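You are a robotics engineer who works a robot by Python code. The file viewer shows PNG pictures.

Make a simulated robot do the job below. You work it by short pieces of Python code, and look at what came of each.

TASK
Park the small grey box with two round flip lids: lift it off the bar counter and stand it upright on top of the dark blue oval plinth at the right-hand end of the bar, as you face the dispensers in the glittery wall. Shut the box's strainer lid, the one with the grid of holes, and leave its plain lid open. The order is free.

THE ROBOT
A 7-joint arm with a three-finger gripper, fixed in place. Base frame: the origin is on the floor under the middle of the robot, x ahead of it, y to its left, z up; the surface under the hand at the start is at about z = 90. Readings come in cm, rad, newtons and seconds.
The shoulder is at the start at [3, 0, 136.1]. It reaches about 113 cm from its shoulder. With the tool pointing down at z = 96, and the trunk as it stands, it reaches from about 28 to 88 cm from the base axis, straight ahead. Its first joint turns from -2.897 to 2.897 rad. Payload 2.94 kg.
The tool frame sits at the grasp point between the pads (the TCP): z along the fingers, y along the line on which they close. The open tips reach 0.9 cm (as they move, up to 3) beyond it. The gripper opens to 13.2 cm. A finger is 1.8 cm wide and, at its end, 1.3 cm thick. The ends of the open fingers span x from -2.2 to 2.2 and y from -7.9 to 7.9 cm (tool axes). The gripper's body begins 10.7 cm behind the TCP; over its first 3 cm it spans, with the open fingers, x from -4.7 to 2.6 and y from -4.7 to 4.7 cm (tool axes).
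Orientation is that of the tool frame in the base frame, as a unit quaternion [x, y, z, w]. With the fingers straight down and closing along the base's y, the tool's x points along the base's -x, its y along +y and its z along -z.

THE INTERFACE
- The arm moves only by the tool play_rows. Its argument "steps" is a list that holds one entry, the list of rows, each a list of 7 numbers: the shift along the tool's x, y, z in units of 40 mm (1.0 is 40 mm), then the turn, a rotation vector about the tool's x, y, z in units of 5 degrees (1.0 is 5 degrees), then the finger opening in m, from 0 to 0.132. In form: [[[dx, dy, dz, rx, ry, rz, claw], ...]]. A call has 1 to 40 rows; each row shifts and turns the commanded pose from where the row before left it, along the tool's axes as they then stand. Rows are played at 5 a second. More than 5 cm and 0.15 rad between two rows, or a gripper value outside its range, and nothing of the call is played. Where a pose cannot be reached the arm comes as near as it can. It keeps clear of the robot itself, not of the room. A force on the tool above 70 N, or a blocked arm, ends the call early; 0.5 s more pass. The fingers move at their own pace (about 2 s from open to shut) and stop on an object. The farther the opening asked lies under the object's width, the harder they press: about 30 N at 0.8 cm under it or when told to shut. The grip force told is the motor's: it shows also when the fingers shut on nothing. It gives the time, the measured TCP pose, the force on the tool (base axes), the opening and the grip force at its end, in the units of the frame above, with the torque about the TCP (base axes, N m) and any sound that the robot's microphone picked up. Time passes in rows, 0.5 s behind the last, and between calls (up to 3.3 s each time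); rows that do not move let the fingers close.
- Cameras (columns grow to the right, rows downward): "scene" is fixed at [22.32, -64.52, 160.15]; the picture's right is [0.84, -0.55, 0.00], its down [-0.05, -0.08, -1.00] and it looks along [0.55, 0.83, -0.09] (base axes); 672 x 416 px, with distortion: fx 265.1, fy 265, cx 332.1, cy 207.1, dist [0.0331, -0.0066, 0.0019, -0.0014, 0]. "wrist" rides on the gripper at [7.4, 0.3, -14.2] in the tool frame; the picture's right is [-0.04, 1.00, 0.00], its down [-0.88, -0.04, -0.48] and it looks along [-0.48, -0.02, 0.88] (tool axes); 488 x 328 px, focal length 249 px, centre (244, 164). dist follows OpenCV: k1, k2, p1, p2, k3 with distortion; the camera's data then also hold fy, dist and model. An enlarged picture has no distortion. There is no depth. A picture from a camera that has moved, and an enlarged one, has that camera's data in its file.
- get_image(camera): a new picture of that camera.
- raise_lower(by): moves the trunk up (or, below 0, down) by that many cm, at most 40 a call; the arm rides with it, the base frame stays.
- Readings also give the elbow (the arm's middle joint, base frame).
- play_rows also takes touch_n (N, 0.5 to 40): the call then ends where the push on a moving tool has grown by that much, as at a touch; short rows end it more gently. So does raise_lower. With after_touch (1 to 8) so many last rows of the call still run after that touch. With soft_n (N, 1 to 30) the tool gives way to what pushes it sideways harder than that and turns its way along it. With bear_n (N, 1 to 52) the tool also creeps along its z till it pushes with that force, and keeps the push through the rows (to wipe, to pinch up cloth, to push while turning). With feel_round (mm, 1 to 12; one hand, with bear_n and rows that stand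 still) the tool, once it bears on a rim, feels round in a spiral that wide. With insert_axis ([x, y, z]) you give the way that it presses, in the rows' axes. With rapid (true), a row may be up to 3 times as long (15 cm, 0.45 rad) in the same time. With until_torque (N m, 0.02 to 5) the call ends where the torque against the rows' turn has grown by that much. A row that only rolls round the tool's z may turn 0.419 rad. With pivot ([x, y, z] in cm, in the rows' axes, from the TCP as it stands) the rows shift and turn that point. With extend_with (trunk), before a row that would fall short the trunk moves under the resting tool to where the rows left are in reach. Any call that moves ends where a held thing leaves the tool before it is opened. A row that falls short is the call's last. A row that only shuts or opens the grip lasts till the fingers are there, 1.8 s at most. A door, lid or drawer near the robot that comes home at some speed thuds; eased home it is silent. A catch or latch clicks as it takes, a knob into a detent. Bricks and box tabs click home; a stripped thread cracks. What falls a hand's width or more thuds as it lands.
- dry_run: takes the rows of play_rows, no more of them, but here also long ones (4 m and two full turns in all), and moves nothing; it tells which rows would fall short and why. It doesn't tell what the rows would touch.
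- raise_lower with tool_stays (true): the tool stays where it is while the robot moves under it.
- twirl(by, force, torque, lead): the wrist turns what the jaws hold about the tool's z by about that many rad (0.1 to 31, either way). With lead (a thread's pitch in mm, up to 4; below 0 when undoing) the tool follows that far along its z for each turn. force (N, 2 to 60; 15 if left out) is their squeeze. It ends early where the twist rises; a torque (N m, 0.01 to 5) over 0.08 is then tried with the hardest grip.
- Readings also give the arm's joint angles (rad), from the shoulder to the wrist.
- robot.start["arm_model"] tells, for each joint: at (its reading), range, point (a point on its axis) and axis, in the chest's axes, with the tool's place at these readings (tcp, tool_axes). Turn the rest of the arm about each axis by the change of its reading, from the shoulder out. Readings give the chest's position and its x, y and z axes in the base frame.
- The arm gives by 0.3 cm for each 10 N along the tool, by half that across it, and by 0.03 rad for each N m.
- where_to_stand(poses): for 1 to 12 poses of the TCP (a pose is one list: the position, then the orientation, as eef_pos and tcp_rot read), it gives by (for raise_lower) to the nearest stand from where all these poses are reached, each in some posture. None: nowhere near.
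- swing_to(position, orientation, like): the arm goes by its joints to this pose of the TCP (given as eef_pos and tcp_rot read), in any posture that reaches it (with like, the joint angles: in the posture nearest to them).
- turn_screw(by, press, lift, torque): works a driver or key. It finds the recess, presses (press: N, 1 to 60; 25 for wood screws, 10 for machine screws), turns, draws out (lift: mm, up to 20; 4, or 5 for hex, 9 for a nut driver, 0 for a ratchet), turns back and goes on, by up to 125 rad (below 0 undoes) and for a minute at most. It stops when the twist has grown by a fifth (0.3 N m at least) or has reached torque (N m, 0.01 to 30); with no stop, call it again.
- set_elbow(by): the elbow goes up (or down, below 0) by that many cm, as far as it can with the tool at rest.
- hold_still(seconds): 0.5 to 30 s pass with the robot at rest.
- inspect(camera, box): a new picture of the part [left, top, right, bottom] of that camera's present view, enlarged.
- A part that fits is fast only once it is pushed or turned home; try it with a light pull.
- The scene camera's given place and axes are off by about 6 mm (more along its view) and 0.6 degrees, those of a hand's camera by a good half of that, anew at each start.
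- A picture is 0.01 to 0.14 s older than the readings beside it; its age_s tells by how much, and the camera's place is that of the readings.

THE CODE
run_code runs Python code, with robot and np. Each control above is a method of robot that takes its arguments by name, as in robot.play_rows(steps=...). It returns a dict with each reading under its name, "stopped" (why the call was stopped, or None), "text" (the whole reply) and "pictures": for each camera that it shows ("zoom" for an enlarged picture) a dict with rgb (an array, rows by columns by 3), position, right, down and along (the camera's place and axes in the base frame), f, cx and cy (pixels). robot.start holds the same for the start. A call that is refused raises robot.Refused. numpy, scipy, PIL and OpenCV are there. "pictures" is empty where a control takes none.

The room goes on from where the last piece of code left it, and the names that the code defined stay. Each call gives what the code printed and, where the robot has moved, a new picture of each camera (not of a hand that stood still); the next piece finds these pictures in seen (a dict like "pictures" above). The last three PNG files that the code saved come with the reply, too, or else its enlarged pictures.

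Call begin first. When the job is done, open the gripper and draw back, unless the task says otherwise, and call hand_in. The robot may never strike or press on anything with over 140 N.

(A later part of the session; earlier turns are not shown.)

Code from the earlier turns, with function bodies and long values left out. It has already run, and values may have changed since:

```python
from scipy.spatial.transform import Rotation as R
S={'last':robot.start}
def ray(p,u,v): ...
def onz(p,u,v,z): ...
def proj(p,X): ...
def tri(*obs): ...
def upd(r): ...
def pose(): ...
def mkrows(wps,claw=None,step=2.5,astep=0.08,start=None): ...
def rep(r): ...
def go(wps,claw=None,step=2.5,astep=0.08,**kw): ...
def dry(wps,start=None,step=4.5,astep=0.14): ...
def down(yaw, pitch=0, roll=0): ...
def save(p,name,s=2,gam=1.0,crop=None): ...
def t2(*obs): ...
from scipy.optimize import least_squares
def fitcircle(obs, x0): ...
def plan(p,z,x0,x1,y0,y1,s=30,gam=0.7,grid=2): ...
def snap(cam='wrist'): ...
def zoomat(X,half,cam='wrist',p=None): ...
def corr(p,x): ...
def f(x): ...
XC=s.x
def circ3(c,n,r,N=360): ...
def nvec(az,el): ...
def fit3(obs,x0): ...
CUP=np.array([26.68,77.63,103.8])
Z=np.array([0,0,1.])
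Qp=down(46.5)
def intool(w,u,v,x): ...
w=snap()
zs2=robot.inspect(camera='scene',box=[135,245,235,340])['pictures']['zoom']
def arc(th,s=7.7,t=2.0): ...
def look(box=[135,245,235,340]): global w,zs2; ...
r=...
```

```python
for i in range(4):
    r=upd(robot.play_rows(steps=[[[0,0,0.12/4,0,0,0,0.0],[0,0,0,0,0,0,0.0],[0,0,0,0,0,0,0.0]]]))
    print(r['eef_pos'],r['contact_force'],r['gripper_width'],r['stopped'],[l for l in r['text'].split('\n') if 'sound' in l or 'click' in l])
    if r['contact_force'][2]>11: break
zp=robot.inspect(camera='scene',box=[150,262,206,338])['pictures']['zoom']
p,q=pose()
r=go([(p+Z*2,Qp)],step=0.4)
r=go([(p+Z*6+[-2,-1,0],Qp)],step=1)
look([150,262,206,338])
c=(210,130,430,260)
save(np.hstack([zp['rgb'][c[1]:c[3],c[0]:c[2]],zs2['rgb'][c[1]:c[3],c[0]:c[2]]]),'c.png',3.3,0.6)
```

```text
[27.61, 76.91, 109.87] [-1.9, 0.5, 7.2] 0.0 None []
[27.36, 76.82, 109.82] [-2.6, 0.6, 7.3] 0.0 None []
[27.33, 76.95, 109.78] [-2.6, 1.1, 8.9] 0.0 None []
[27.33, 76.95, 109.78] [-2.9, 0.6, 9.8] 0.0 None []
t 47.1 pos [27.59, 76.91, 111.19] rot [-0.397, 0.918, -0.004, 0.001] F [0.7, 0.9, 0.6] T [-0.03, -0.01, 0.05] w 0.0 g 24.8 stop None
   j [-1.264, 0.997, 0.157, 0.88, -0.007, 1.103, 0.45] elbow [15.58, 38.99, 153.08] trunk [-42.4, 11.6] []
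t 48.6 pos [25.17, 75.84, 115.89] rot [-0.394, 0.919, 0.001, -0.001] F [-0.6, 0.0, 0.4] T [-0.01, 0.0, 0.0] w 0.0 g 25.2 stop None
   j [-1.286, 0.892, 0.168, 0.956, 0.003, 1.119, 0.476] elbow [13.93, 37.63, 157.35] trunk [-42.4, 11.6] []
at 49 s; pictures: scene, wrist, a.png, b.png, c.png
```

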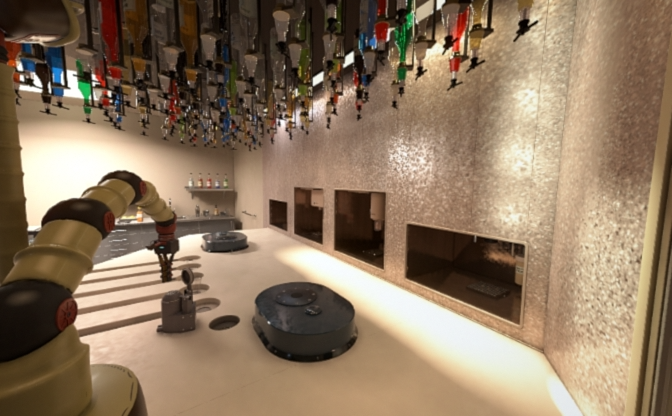

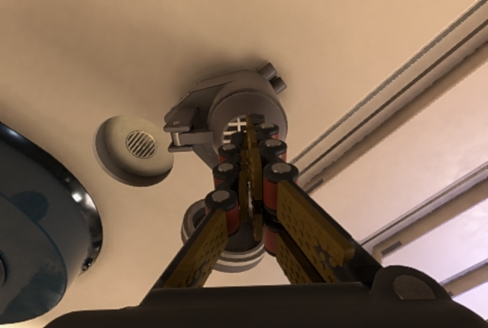

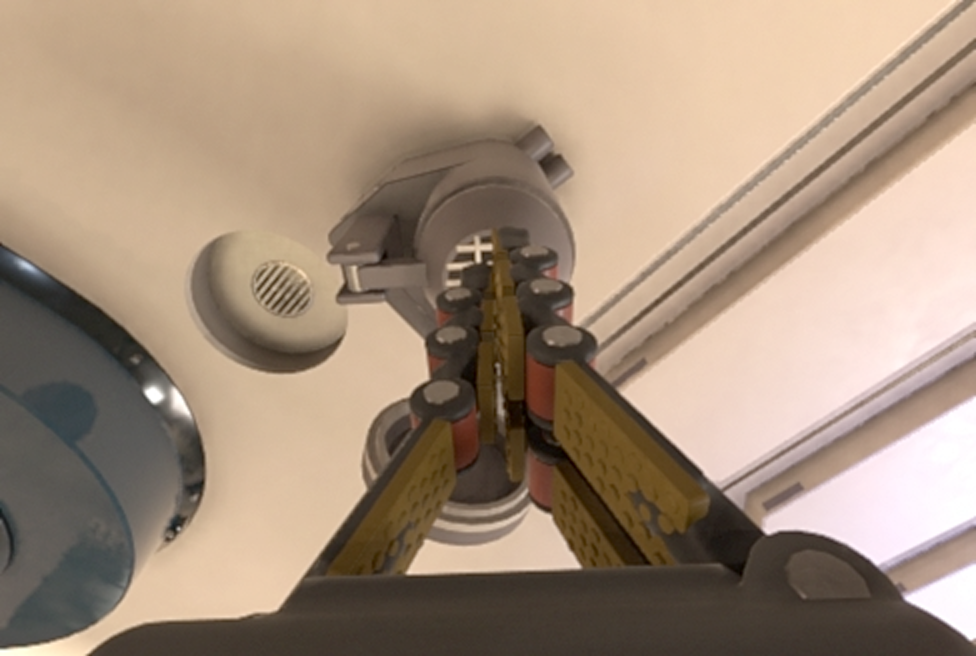

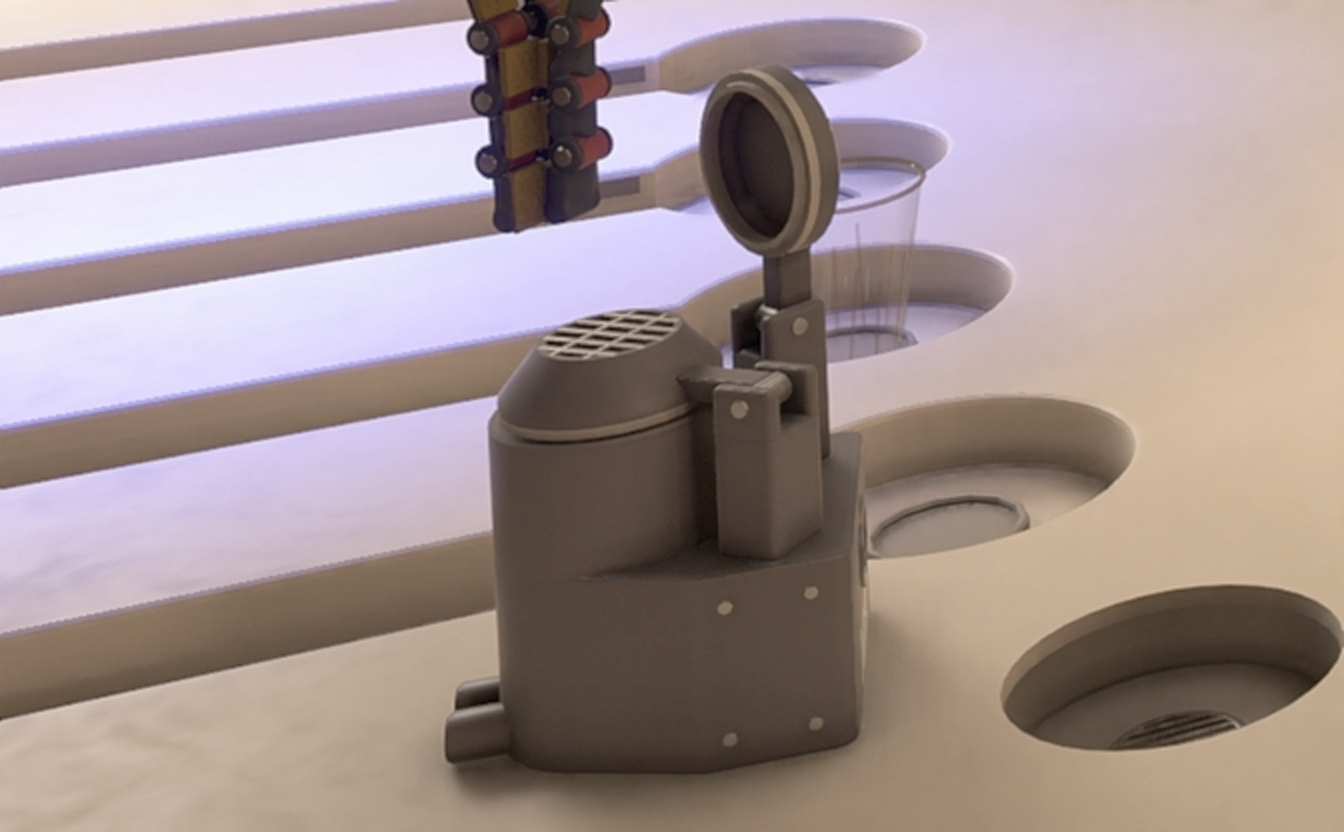

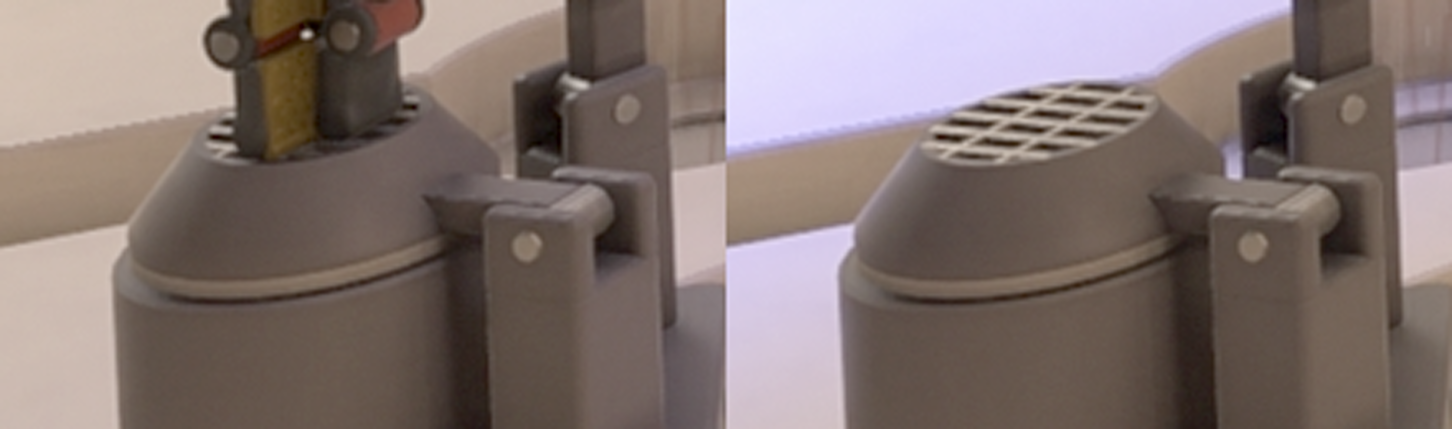

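```python
YAW=-8.5; PIT=25
Qg=down(YAW,PIT); tz=Qg.apply([0,0,1])
G=np.array([CUP[0],CUP[1],101.0])
pre=G-tz*17
print(pre,tz)
A=np.array([17,76,121.])
dry([(A,Qp),(A,Qg),(pre,Qg),(G,Qg),(G+Z*18,Qg)])
r=go([(A,Qp)],step=1.5)
r=go([(A+[0,1,0],Qg)],claw=0.132)
r=go([(pre,Qg)],step=1.5)
look()
```

```text
[ 19.574  78.692 116.407] [ 0.418 -0.062 -0.906]
would fall short: row 6, 7, 8, 9, 10, 11, 12, 13 (row 6: the arm would meet the robot's body; short by 0.0 cm and 0.122 rad; another posture of the arm reaches the last pose; with extend_with the robot looks for a place from which the rows are in reach)
t 50.6 pos [17.1, 75.96, 121.0] rot [-0.394, 0.919, 0.0, -0.002] F [0.1, 0.2, -0.2] T [0.0, 0.02, -0.02] w 0.0 g 24.5 stop None
   j [-1.388, 0.798, 0.168, 1.014, 0.003, 1.157, 0.578] elbow [9.67, 36.05, 161.12] trunk [-42.4, 11.6] []
t 51.9 pos [16.96, 76.26, 120.91] rot [-0.301, 0.953, -0.002, 0.047] F [0.0, -0.6, 0.4] T [0.01, -0.03, 0.02] w 7.61 g 0.1 stop None
   j [-1.421, 0.766, 0.188, 1.045, -0.098, 1.1, 0.852] elbow [8.59, 35.61, 161.73] trunk [-42.4, 11.6] ["out of reach, approached as far as the arm can: row 4 (row 4: the arm would meet the robot's body; short by 0.1 cm and 0.07 rad)"]
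t 52.6 pos [17.03, 76.13, 120.83] rot [-0.301, 0.952, -0.001, 0.049] F [-0.9, 0.6, 1.1] T [-0.03, -0.05, 0.0] w 13.17 g 0.1 stop None
   j [-1.421, 0.763, 0.19, 1.051, -0.099, 1.093, 0.855] elbow [8.32, 35.78, 161.78] trunk [-42.4, 11.6] ["out of reach, approached as far as the arm can: row 1 (row 1: the arm would meet the robot's body; short by 0.5 cm and 0.07 rad)"]
at 53 s; pictures: scene, wrist, a.png, b.png
```

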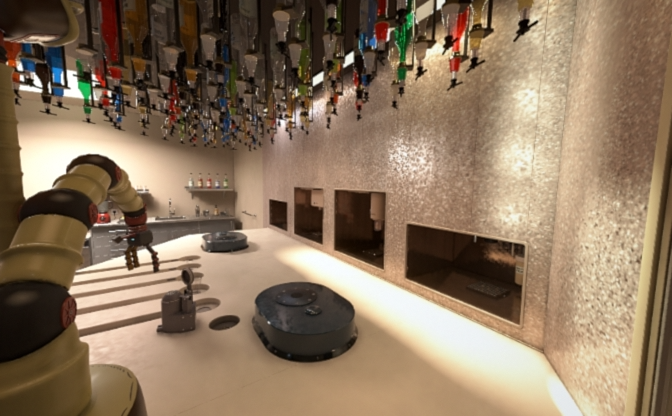

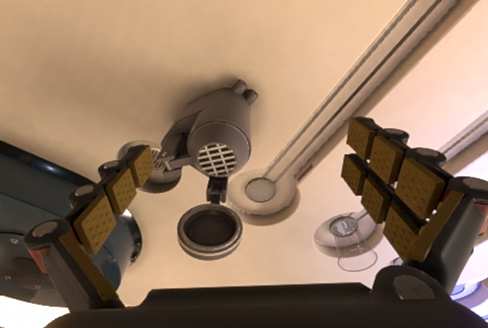

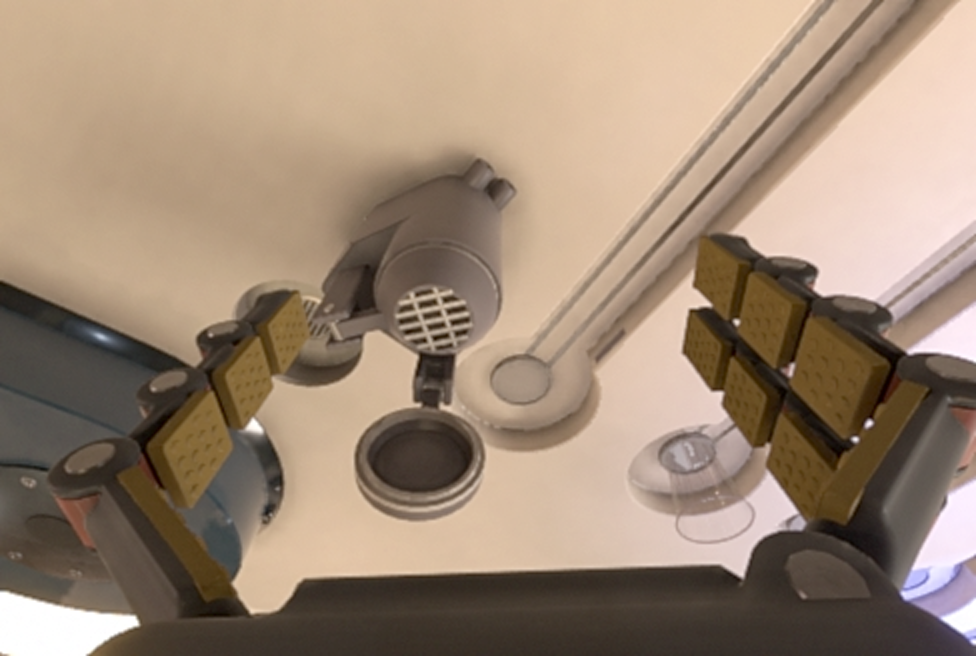

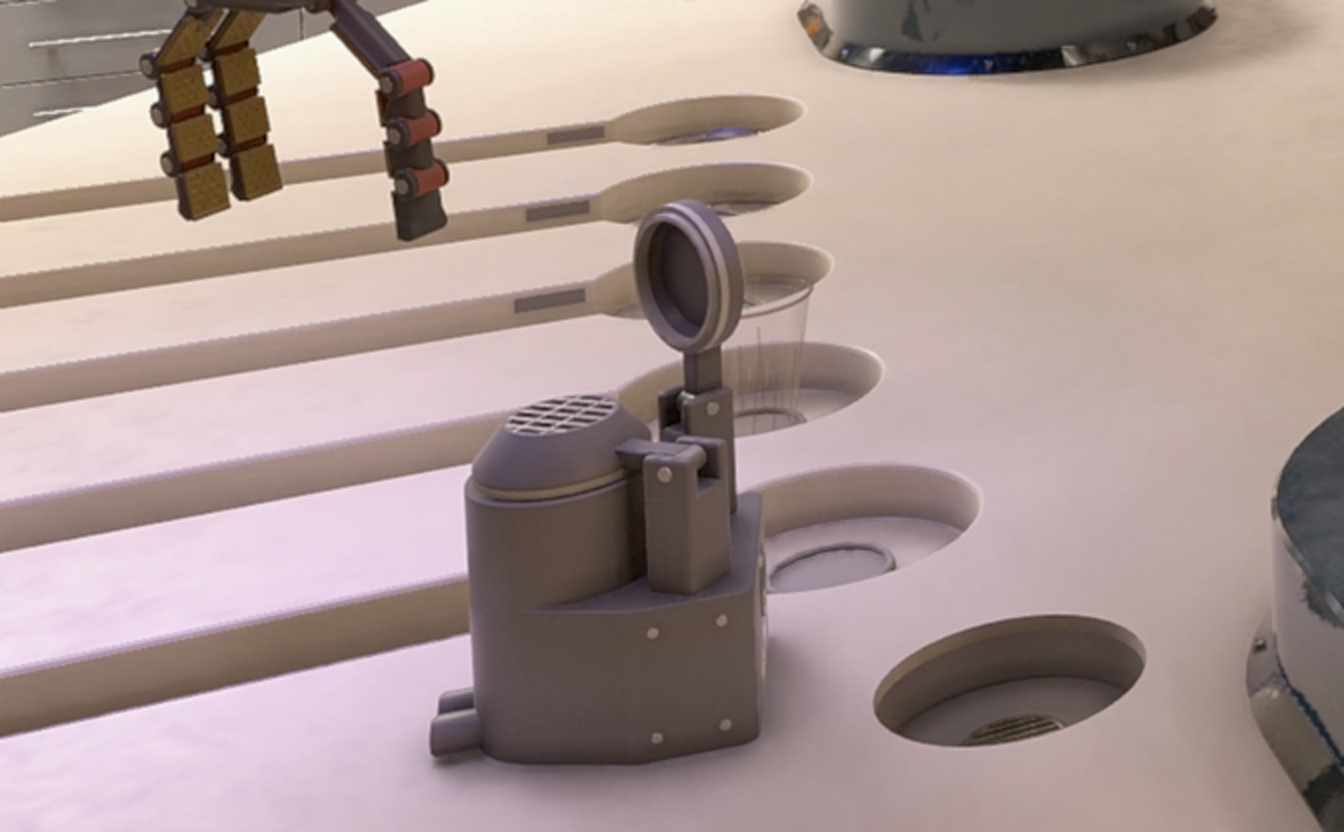

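```python
for PIT in (10,14,18):
    Qg=down(YAW,PIT)
    pre=G+Z*15+[-1,0,0]
    print(PIT); dry([(pre+[-1,0,3],down(10,PIT-4)),(pre,Qg),(G,Qg),(G+Z*18,Qg)],step=3,astep=0.1)
```

```text
10
every row is in reach
14
every row is in reach
18
every row is in reach
at 53 s; pictures: scene, wrist
```

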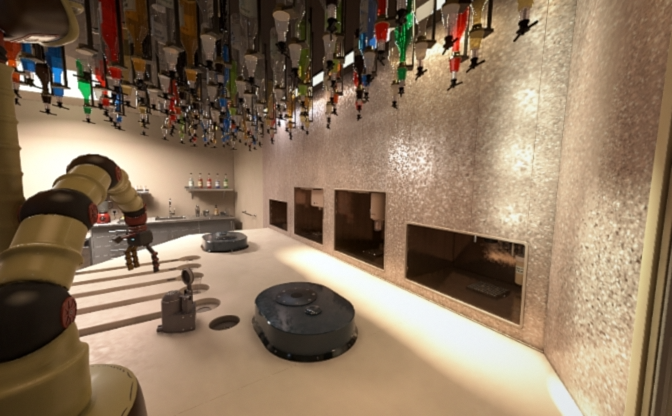

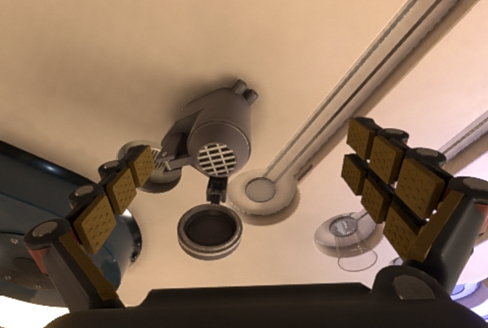

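```python
PIT=15; Qg=down(YAW,PIT)
Ub=np.array([np.cos(np.radians(YAW)),np.sin(np.radians(YAW)),0]); Vb=np.cross(Z,Ub)
def ok(wps,step=3,astep=0.1):
    rows=mkrows(wps,None,step,astep)
    t=robot.dry_run(steps=[rows])['text']; print(t); return 'every row is in reach' in t
w1=G+Z*19-Ub*3; w2=G+Z*9-Ub*2.5
if ok([(w1+[-1,0,0],down(15,8)),(w1,Qg),(w2,Qg),(G+Z*3-Ub*1.2,Qg),(G,Qg)]):
    r=go([(w1+[-1,0,0],down(15,8)),(w1,Qg)],step=1.5,astep=0.06)
    r=go([(w2,Qg)],step=1.0,touch_n=4)
look()
```

```text
every row is in reach
t 55.8 pos [23.7, 78.01, 120.1] rot [0.078, 0.989, -0.012, 0.128] F [0.6, -0.6, -0.5] T [-0.02, -0.02, -0.02] w 13.17 g 0.0 stop None
   j [-1.396, 0.913, 0.141, 0.871, -0.276, 1.222, 1.651] elbow [10.21, 38.62, 157.1] trunk [-42.4, 11.6] []
t 60.3 pos [24.12, 78.21, 109.84] rot [0.073, 0.989, -0.01, 0.129] F [0.4, -0.5, 0.2] T [-0.03, 0.02, 0.03] w 13.17 g 0.0 stop None
   j [-1.393, 0.997, 0.202, 0.866, -0.297, 1.079, 1.684] elbow [10.15, 40.65, 152.61] trunk [-42.4, 11.6] []
at 60 s; pictures: scene, wrist, a.png, b.png
```

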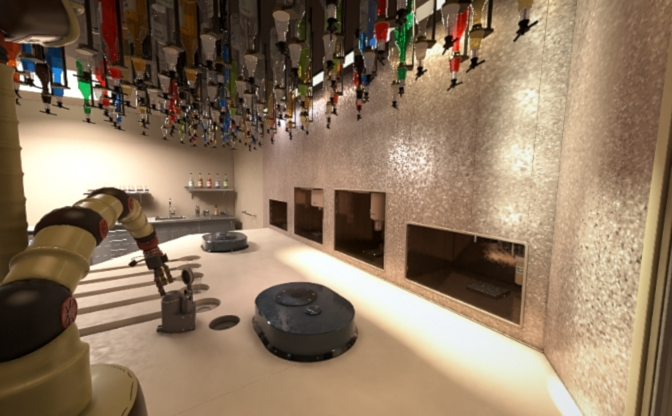

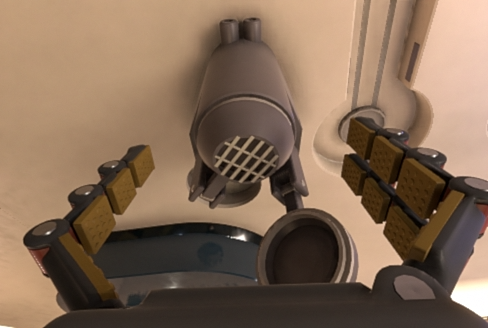

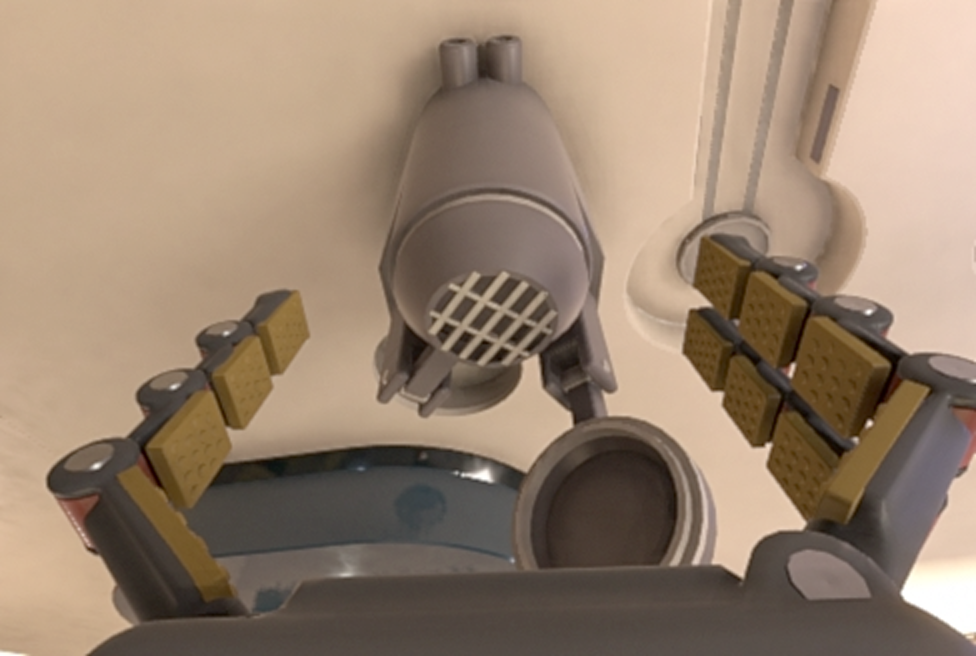

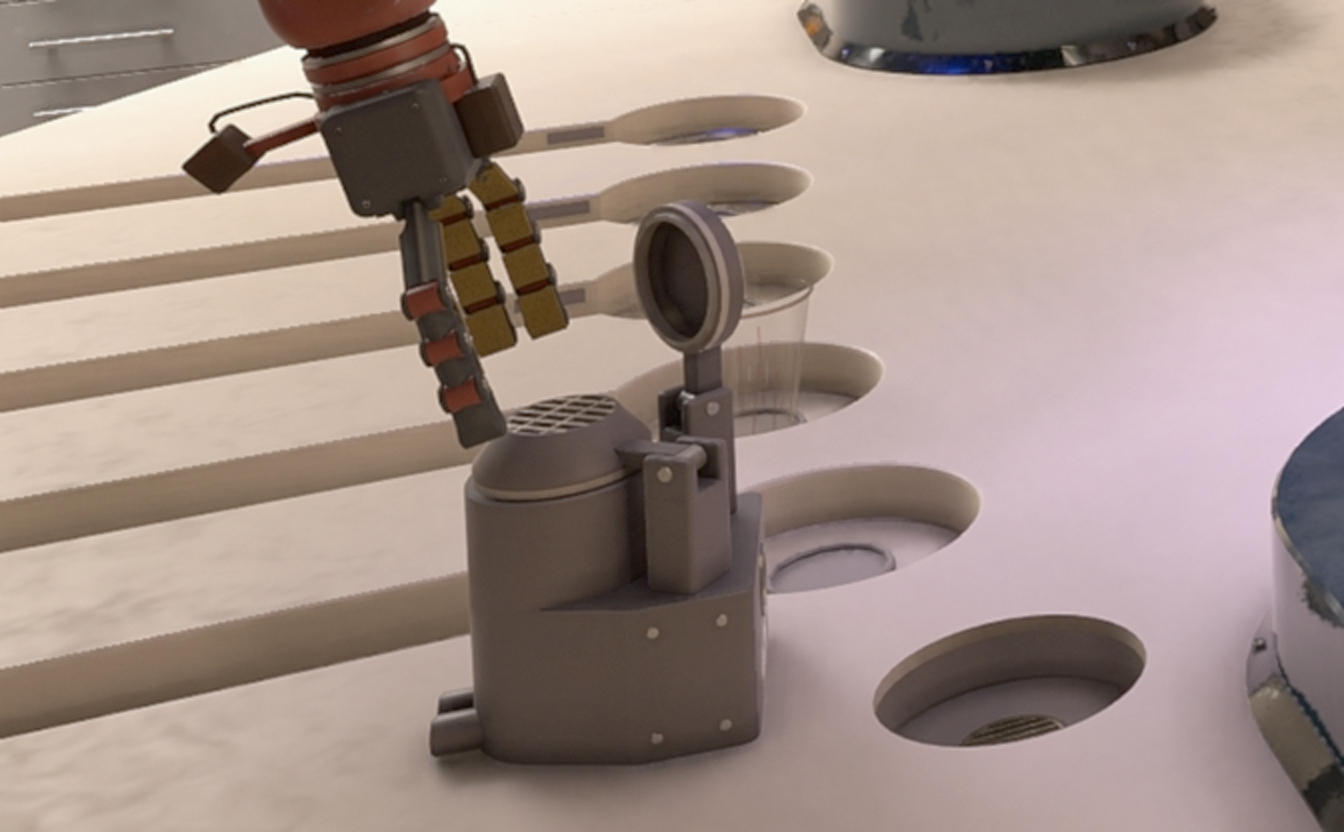

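```python
print(onz(w,492/2,318/2,107.2), proj(w,[CUP[0],CUP[1],107.2])*2)
G[2]=101.15
r=go([(G+Z*3-Ub*1.2,Qg),(G,Qg)],step=0.7,touch_n=4)
r=go([(G,Qg)],step=0.7,claw=0.108)
r=upd(robot.hold_still(seconds=1.0)); rep(r); F0=np.array(r['contact_force']); T0=np.array(r['torque'])
look()
```

```text
[ 26.331  78.016 107.2  ] [[484.062 325.829]]
t 64.3 pos [26.75, 77.63, 101.15] rot [0.073, 0.989, -0.01, 0.129] F [-0.5, -0.2, -0.2] T [0.0, 0.0, 0.02] w 13.17 g 0.0 stop None
   j [-1.358, 1.107, 0.232, 0.819, -0.314, 0.983, 1.684] elbow [11.91, 41.69, 146.92] trunk [-42.4, 11.6] []
t 65.3 pos [26.7, 77.5, 101.11] rot [0.075, 0.988, -0.008, 0.134] F [0.1, 0.1, 0.6] T [-0.01, -0.02, -0.02] w 10.74 g 0.0 stop None
   j [-1.363, 1.101, 0.236, 0.824, -0.326, 0.979, 1.696] elbow [11.91, 41.73, 147.58] trunk [-42.4, 11.6] []
t 66.3 pos [26.68, 77.5, 101.12] rot [0.075, 0.988, -0.008, 0.134] F [-0.3, 0.4, -0.2] T [-0.02, 0.01, -0.01] w 10.74 g 0.0 stop None
   j [-1.363, 1.101, 0.236, 0.824, -0.326, 0.979, 1.696] elbow [11.91, 41.73, 147.58] trunk [-42.4, 11.6] []
at 66 s; pictures: scene, wrist, a.png, b.png
```

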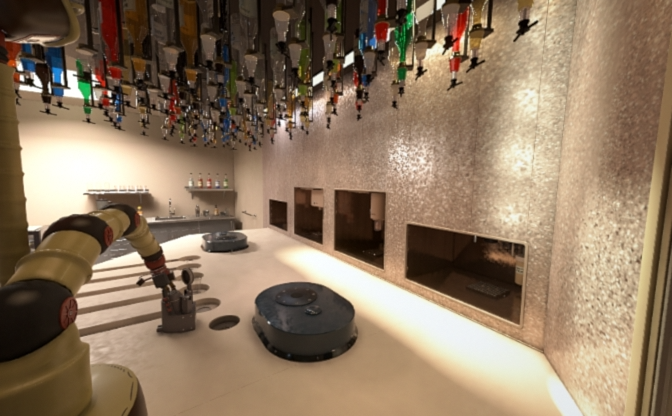

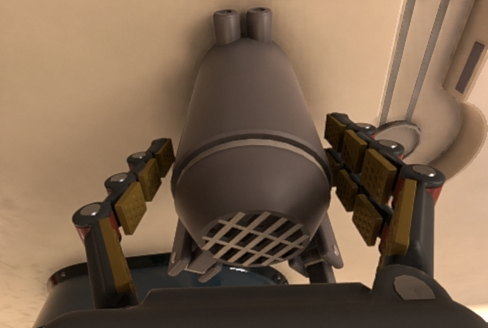

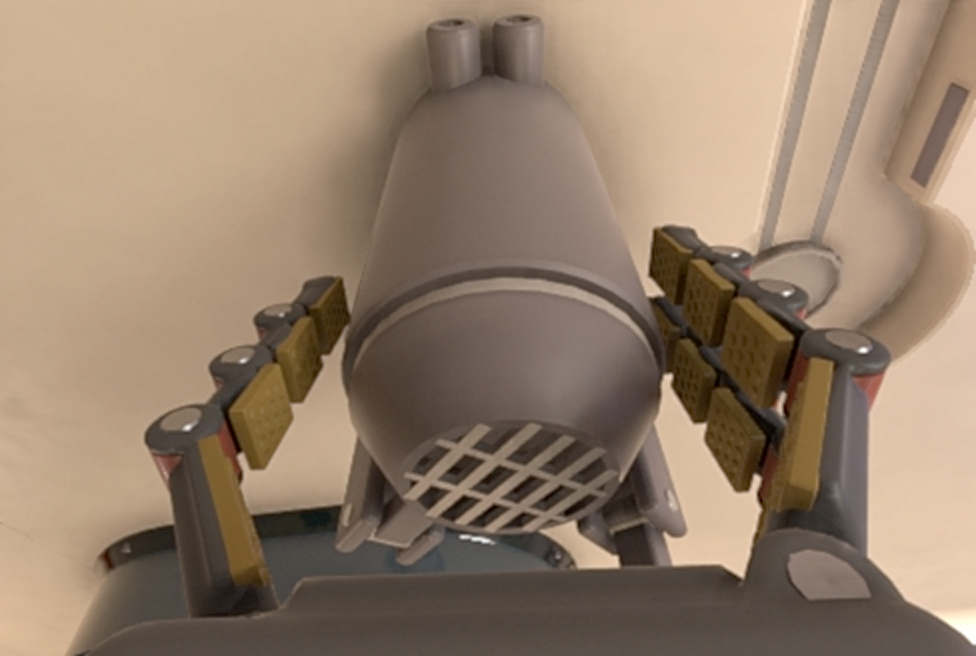

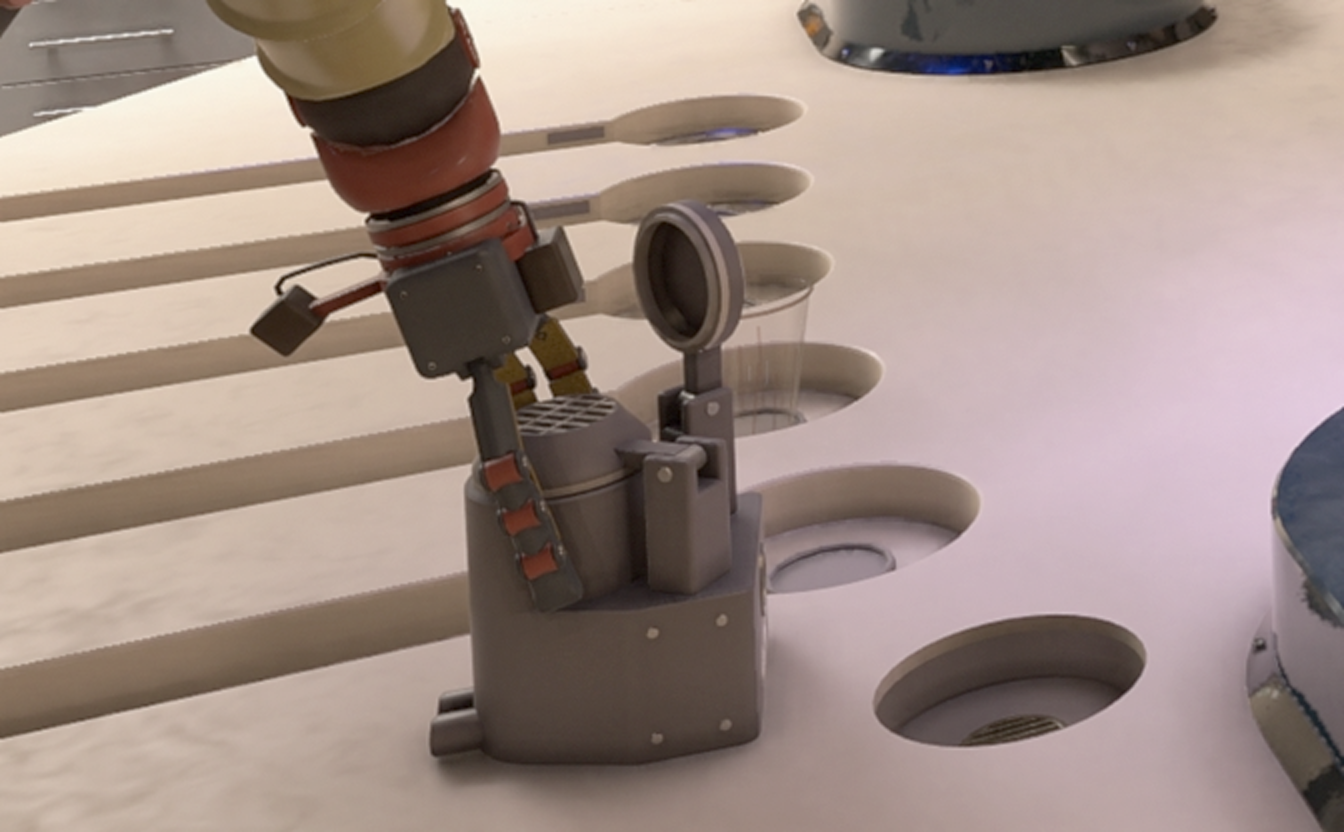

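```python
def still(n,claw): return [[0,0,0,0,0,0,claw]]*n
r=upd(robot.play_rows(steps=[[[0,0.2/4,0,0,0,0,0.108]]+still(1,0.1)+still(2,0.094)+still(2,0.088)+still(2,0.082)+still(4,0.076)])); rep(r); S['claw']=0.076
wG=snap()
p,q=pose(); Pg,Qgr=p.copy(),q
r=go([(p+Z*1.5,q)],step=0.3)
r=upd(robot.hold_still(seconds=1.0)); rep(r)
look()
```

```text
t 69.9 pos [26.68, 77.87, 101.26] rot [0.075, 0.988, -0.009, 0.132] F [-1.3, -0.9, 1.6] T [-0.56, 0.11, -0.24] w 9.21 g 28.5 stop None
   j [-1.361, 1.112, 0.229, 0.812, -0.319, 0.988, 1.691] elbow [11.95, 41.68, 146.98] trunk [-42.4, 11.6] []
t 71.4 pos [26.87, 77.84, 102.65] rot [0.071, 0.988, -0.008, 0.133] F [-0.1, -0.8, -6.9] T [0.1, 0.02, -0.07] w 9.21 g 28.8 stop None
   j [-1.363, 1.082, 0.23, 0.829, -0.321, 0.997, 1.682] elbow [11.86, 41.45, 148.2] trunk [-42.4, 11.6] []
t 72.4 pos [26.85, 77.86, 102.67] rot [0.071, 0.988, -0.009, 0.133] F [0.4, -0.1, -6.4] T [0.12, 0.03, -0.02] w 9.21 g 29.2 stop None
   j [-1.363, 1.086, 0.229, 0.827, -0.319, 0.998, 1.682] elbow [11.86, 41.45, 148.2] trunk [-42.4, 11.6] []
at 72 s; pictures: scene, wrist, a.png, b.png
```

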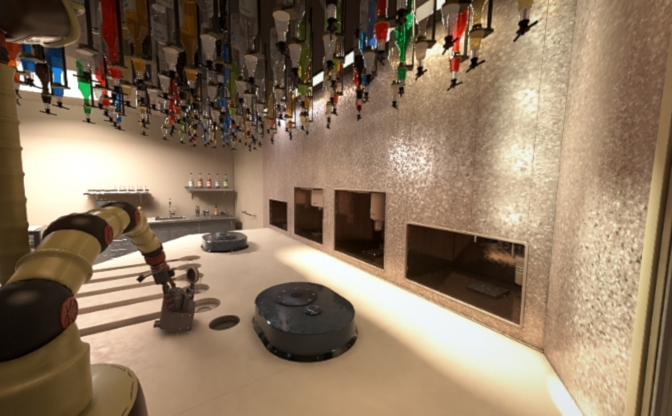

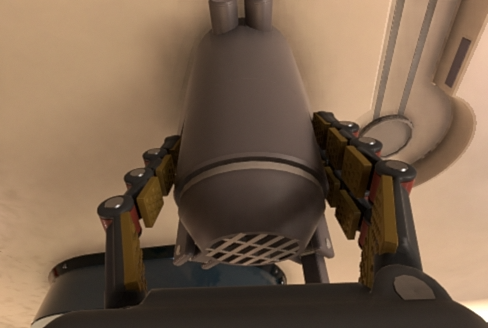

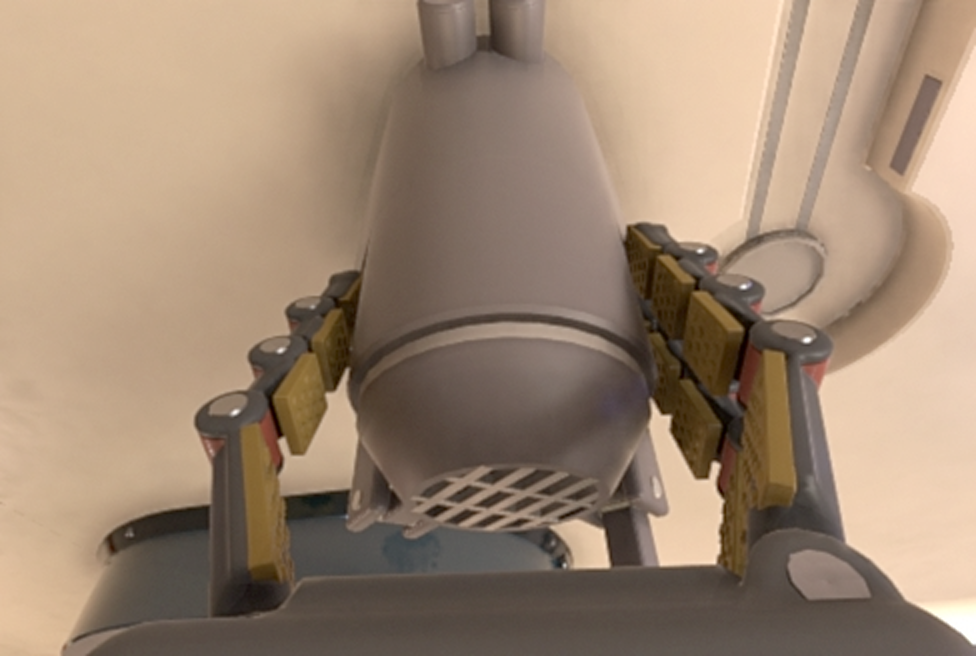

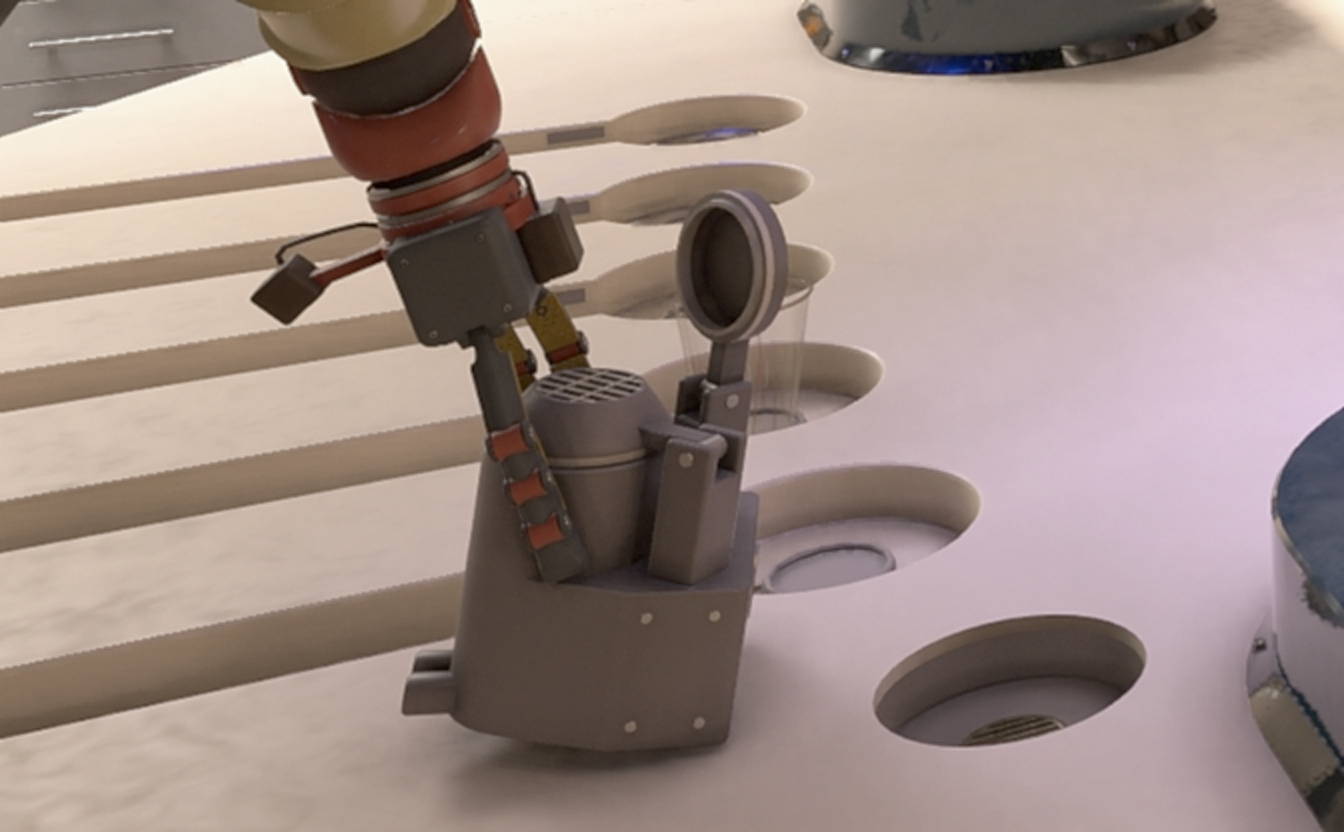

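```python
MP=np.array([[30.195,70.389,96.864],[33.358,69.93,96.806],[30.188,70.404,91.105],[33.373,69.84,91.2],[31.105,71.216,104.913],[34.102,79.471,104.862]])
def planarfit(zp,pts,sc=2):
    c=corr(zp,XC); pts=np.array(pts)/sc
    def T(x,X): return R.from_rotvec(Vb*x[2]).apply(X-G)+G+Ub*x[0]+Z*x[1]
    s=least_squares(lambda x:(proj(c,T(x,MP))-pts).ravel(),[0,0,0])
    return s.x,np.abs(s.fun).max(),T
x0,e,T=planarfit(zs2,[(653,633),(721,620),(656,737),(726,724),(664,474),(712,408)]); print('rest',x0,np.degrees(x0[2]),e)
x1,e,T=planarfit(zs2,[(646,618),(715,616),(630,726),(699,722),(685,459),(732,400)]); print('now',x1,np.degrees(x1[2]),e)
edge=np.array([CUP[0],CUP[1],90])+Ub*8.7
print(T(x0,edge),T(x1,edge))
p,q=pose()
for n,(u,v,x) in dict(tipL=(358,275,0.9),p2a=(336,310,0.9),p2b=(332,390,0.9),p3a=(310,355,.9),p3b=(305,453,-.9),tipR=(628,226,2.2),R2=(657,257,2.2),R3=(689,293,2.2)).items(): print(n,intool(w,u/2,v/2,x))
za=robot.inspect(camera='wrist',box=[90,100,220,240])['pictures']['zoom']; zb=robot.inspect(camera='wrist',box=[290,100,420,240])['pictures']['zoom']
save(np.hstack([za['rgb'],zb['rgb']]),'a.png',1.6,0.6)
save(wG,'b.png',2,0.7)
save(robot.inspect(camera='scene',box=[155,285,200,335])['pictures']['zoom'],'c.png',2,0.6)
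```

```text
rest [-0.017 -0.03  -0.002] -0.11920841439836528 0.6830830519392066
now [0.464 1.477 0.159] 9.129714323179376 0.6057151788025692
[35.291 76.343 89.988] [33.885 76.553 90.238]
tipL [ 0.9   -4.744  2.231]
p2a [ 0.9   -4.773 -0.584]
p2b [ 0.9   -3.706 -4.856]
p3a [ 0.9   -4.738 -3.231]
p3b [-0.9   -4.709 -4.945]
tipR [2.2   4.805 2.459]
R2 [ 2.2    4.894 -0.601]
R3 [ 2.2    4.928 -3.132]
at 72 s; pictures: a.png, b.png, c.png
```

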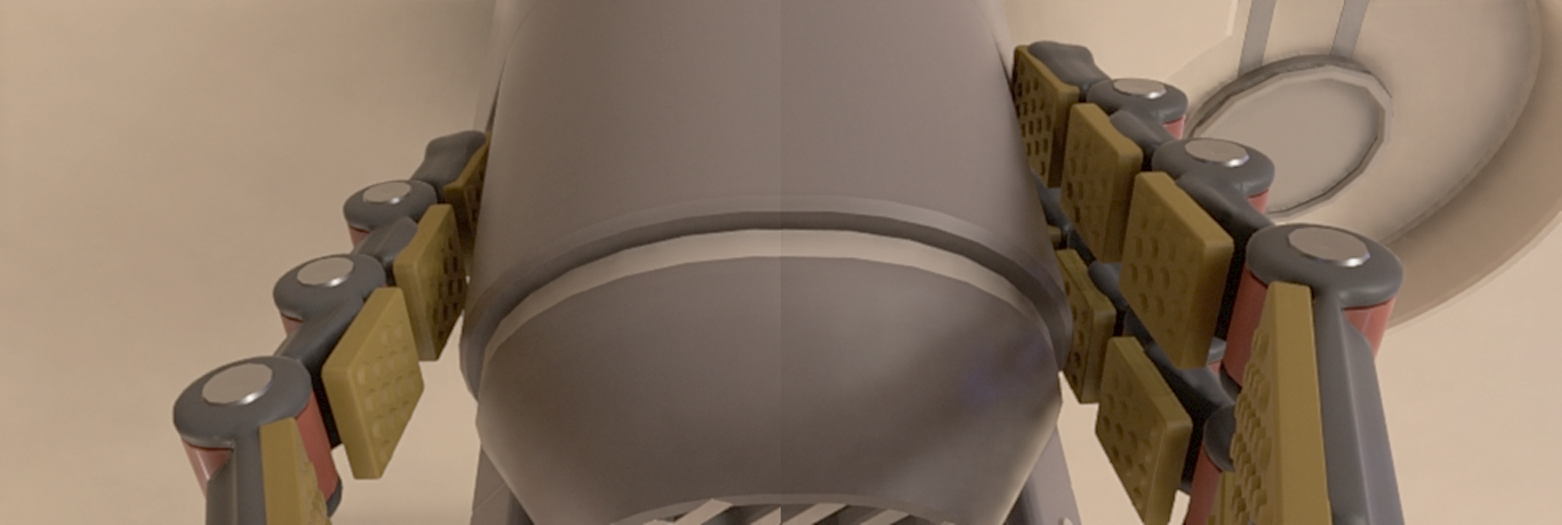

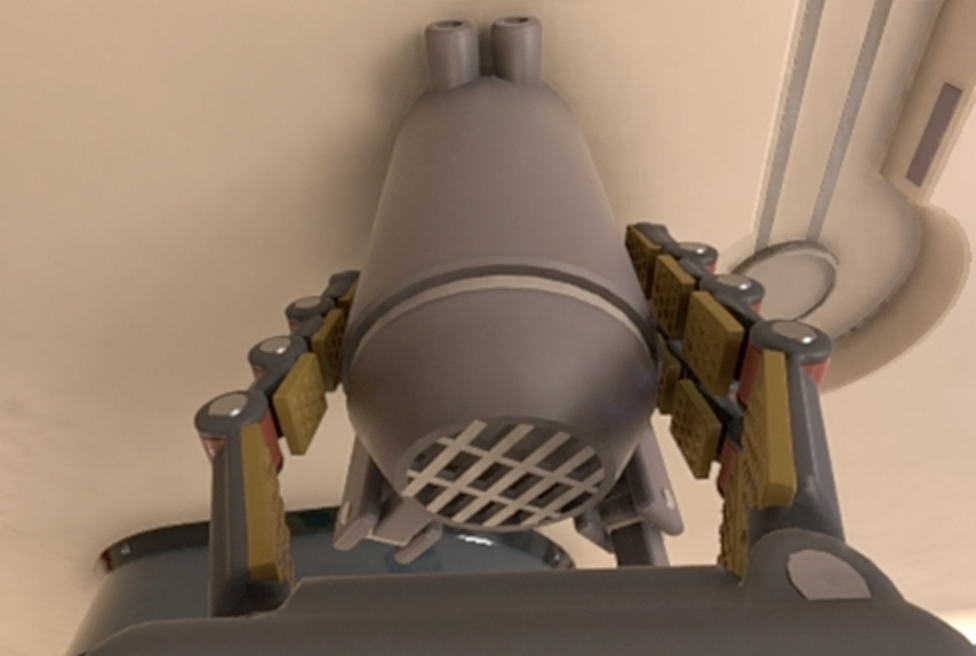

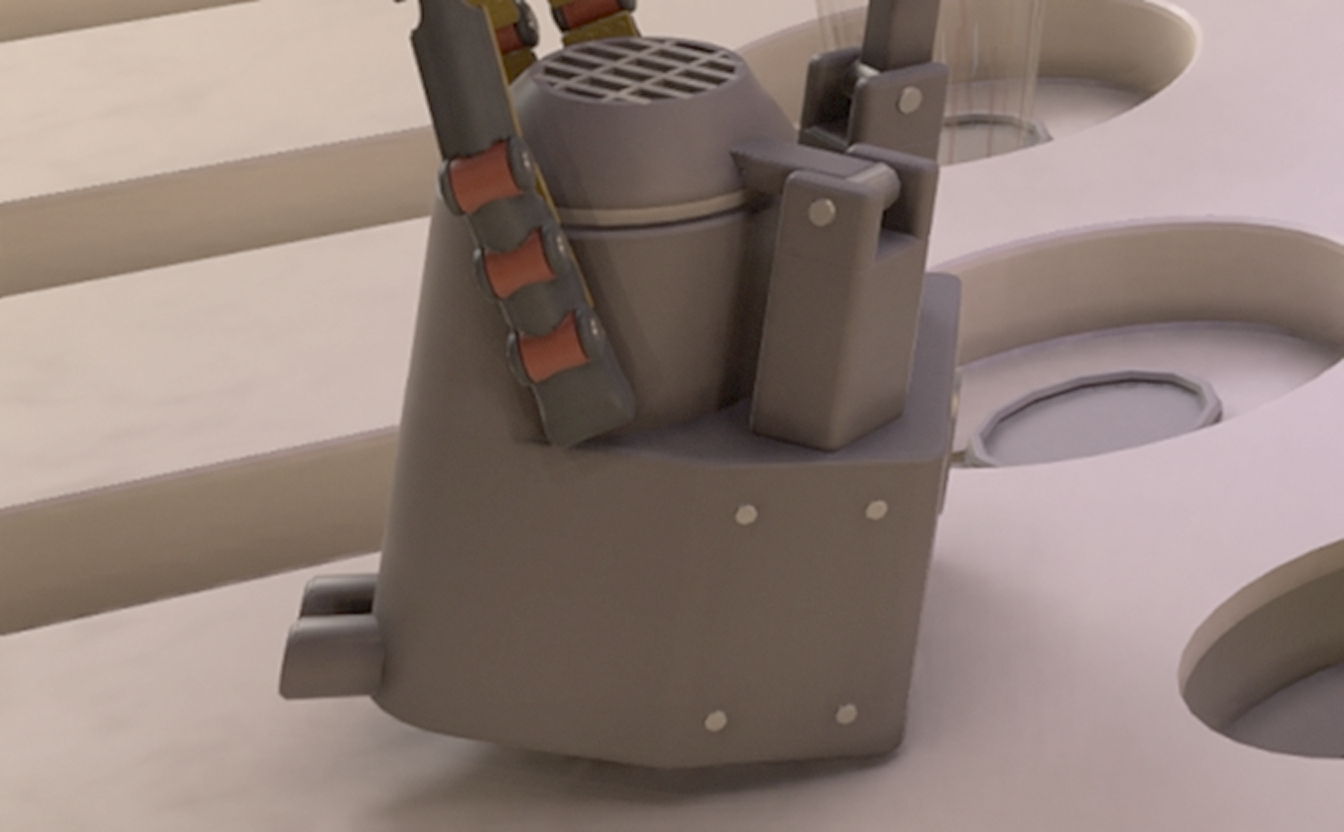

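```python
p,q=pose()
r=go([(p-Ub*1.1-Z*1.42,q)],step=0.15)
r=upd(robot.hold_still(seconds=0.6)); rep(r)
zs2=robot.inspect(camera='scene',box=[135,245,235,340])['pictures']['zoom']; save(zs2,'c.png',2,0.7)
look()
```

```text
t 75.1 pos [25.73, 78.09, 101.29] rot [0.07, 0.988, -0.007, 0.136] F [0.7, 0.6, -5.1] T [0.37, -0.08, 0.07] w 9.21 g 28.9 stop None
   j [-1.377, 1.1, 0.236, 0.822, -0.328, 0.981, 1.705] elbow [11.39, 41.61, 147.39] trunk [-42.4, 11.6] []
t 75.7 pos [25.7, 78.09, 101.33] rot [0.071, 0.988, -0.008, 0.134] F [0.1, 0.0, -4.2] T [0.21, -0.05, -0.01] w 9.21 g 28.5 stop None
   j [-1.377, 1.103, 0.234, 0.819, -0.325, 0.986, 1.702] elbow [11.02, 41.6, 147.42] trunk [-42.4, 11.6] []
at 76 s; pictures: scene, wrist, c.png, a.png, b.png
```

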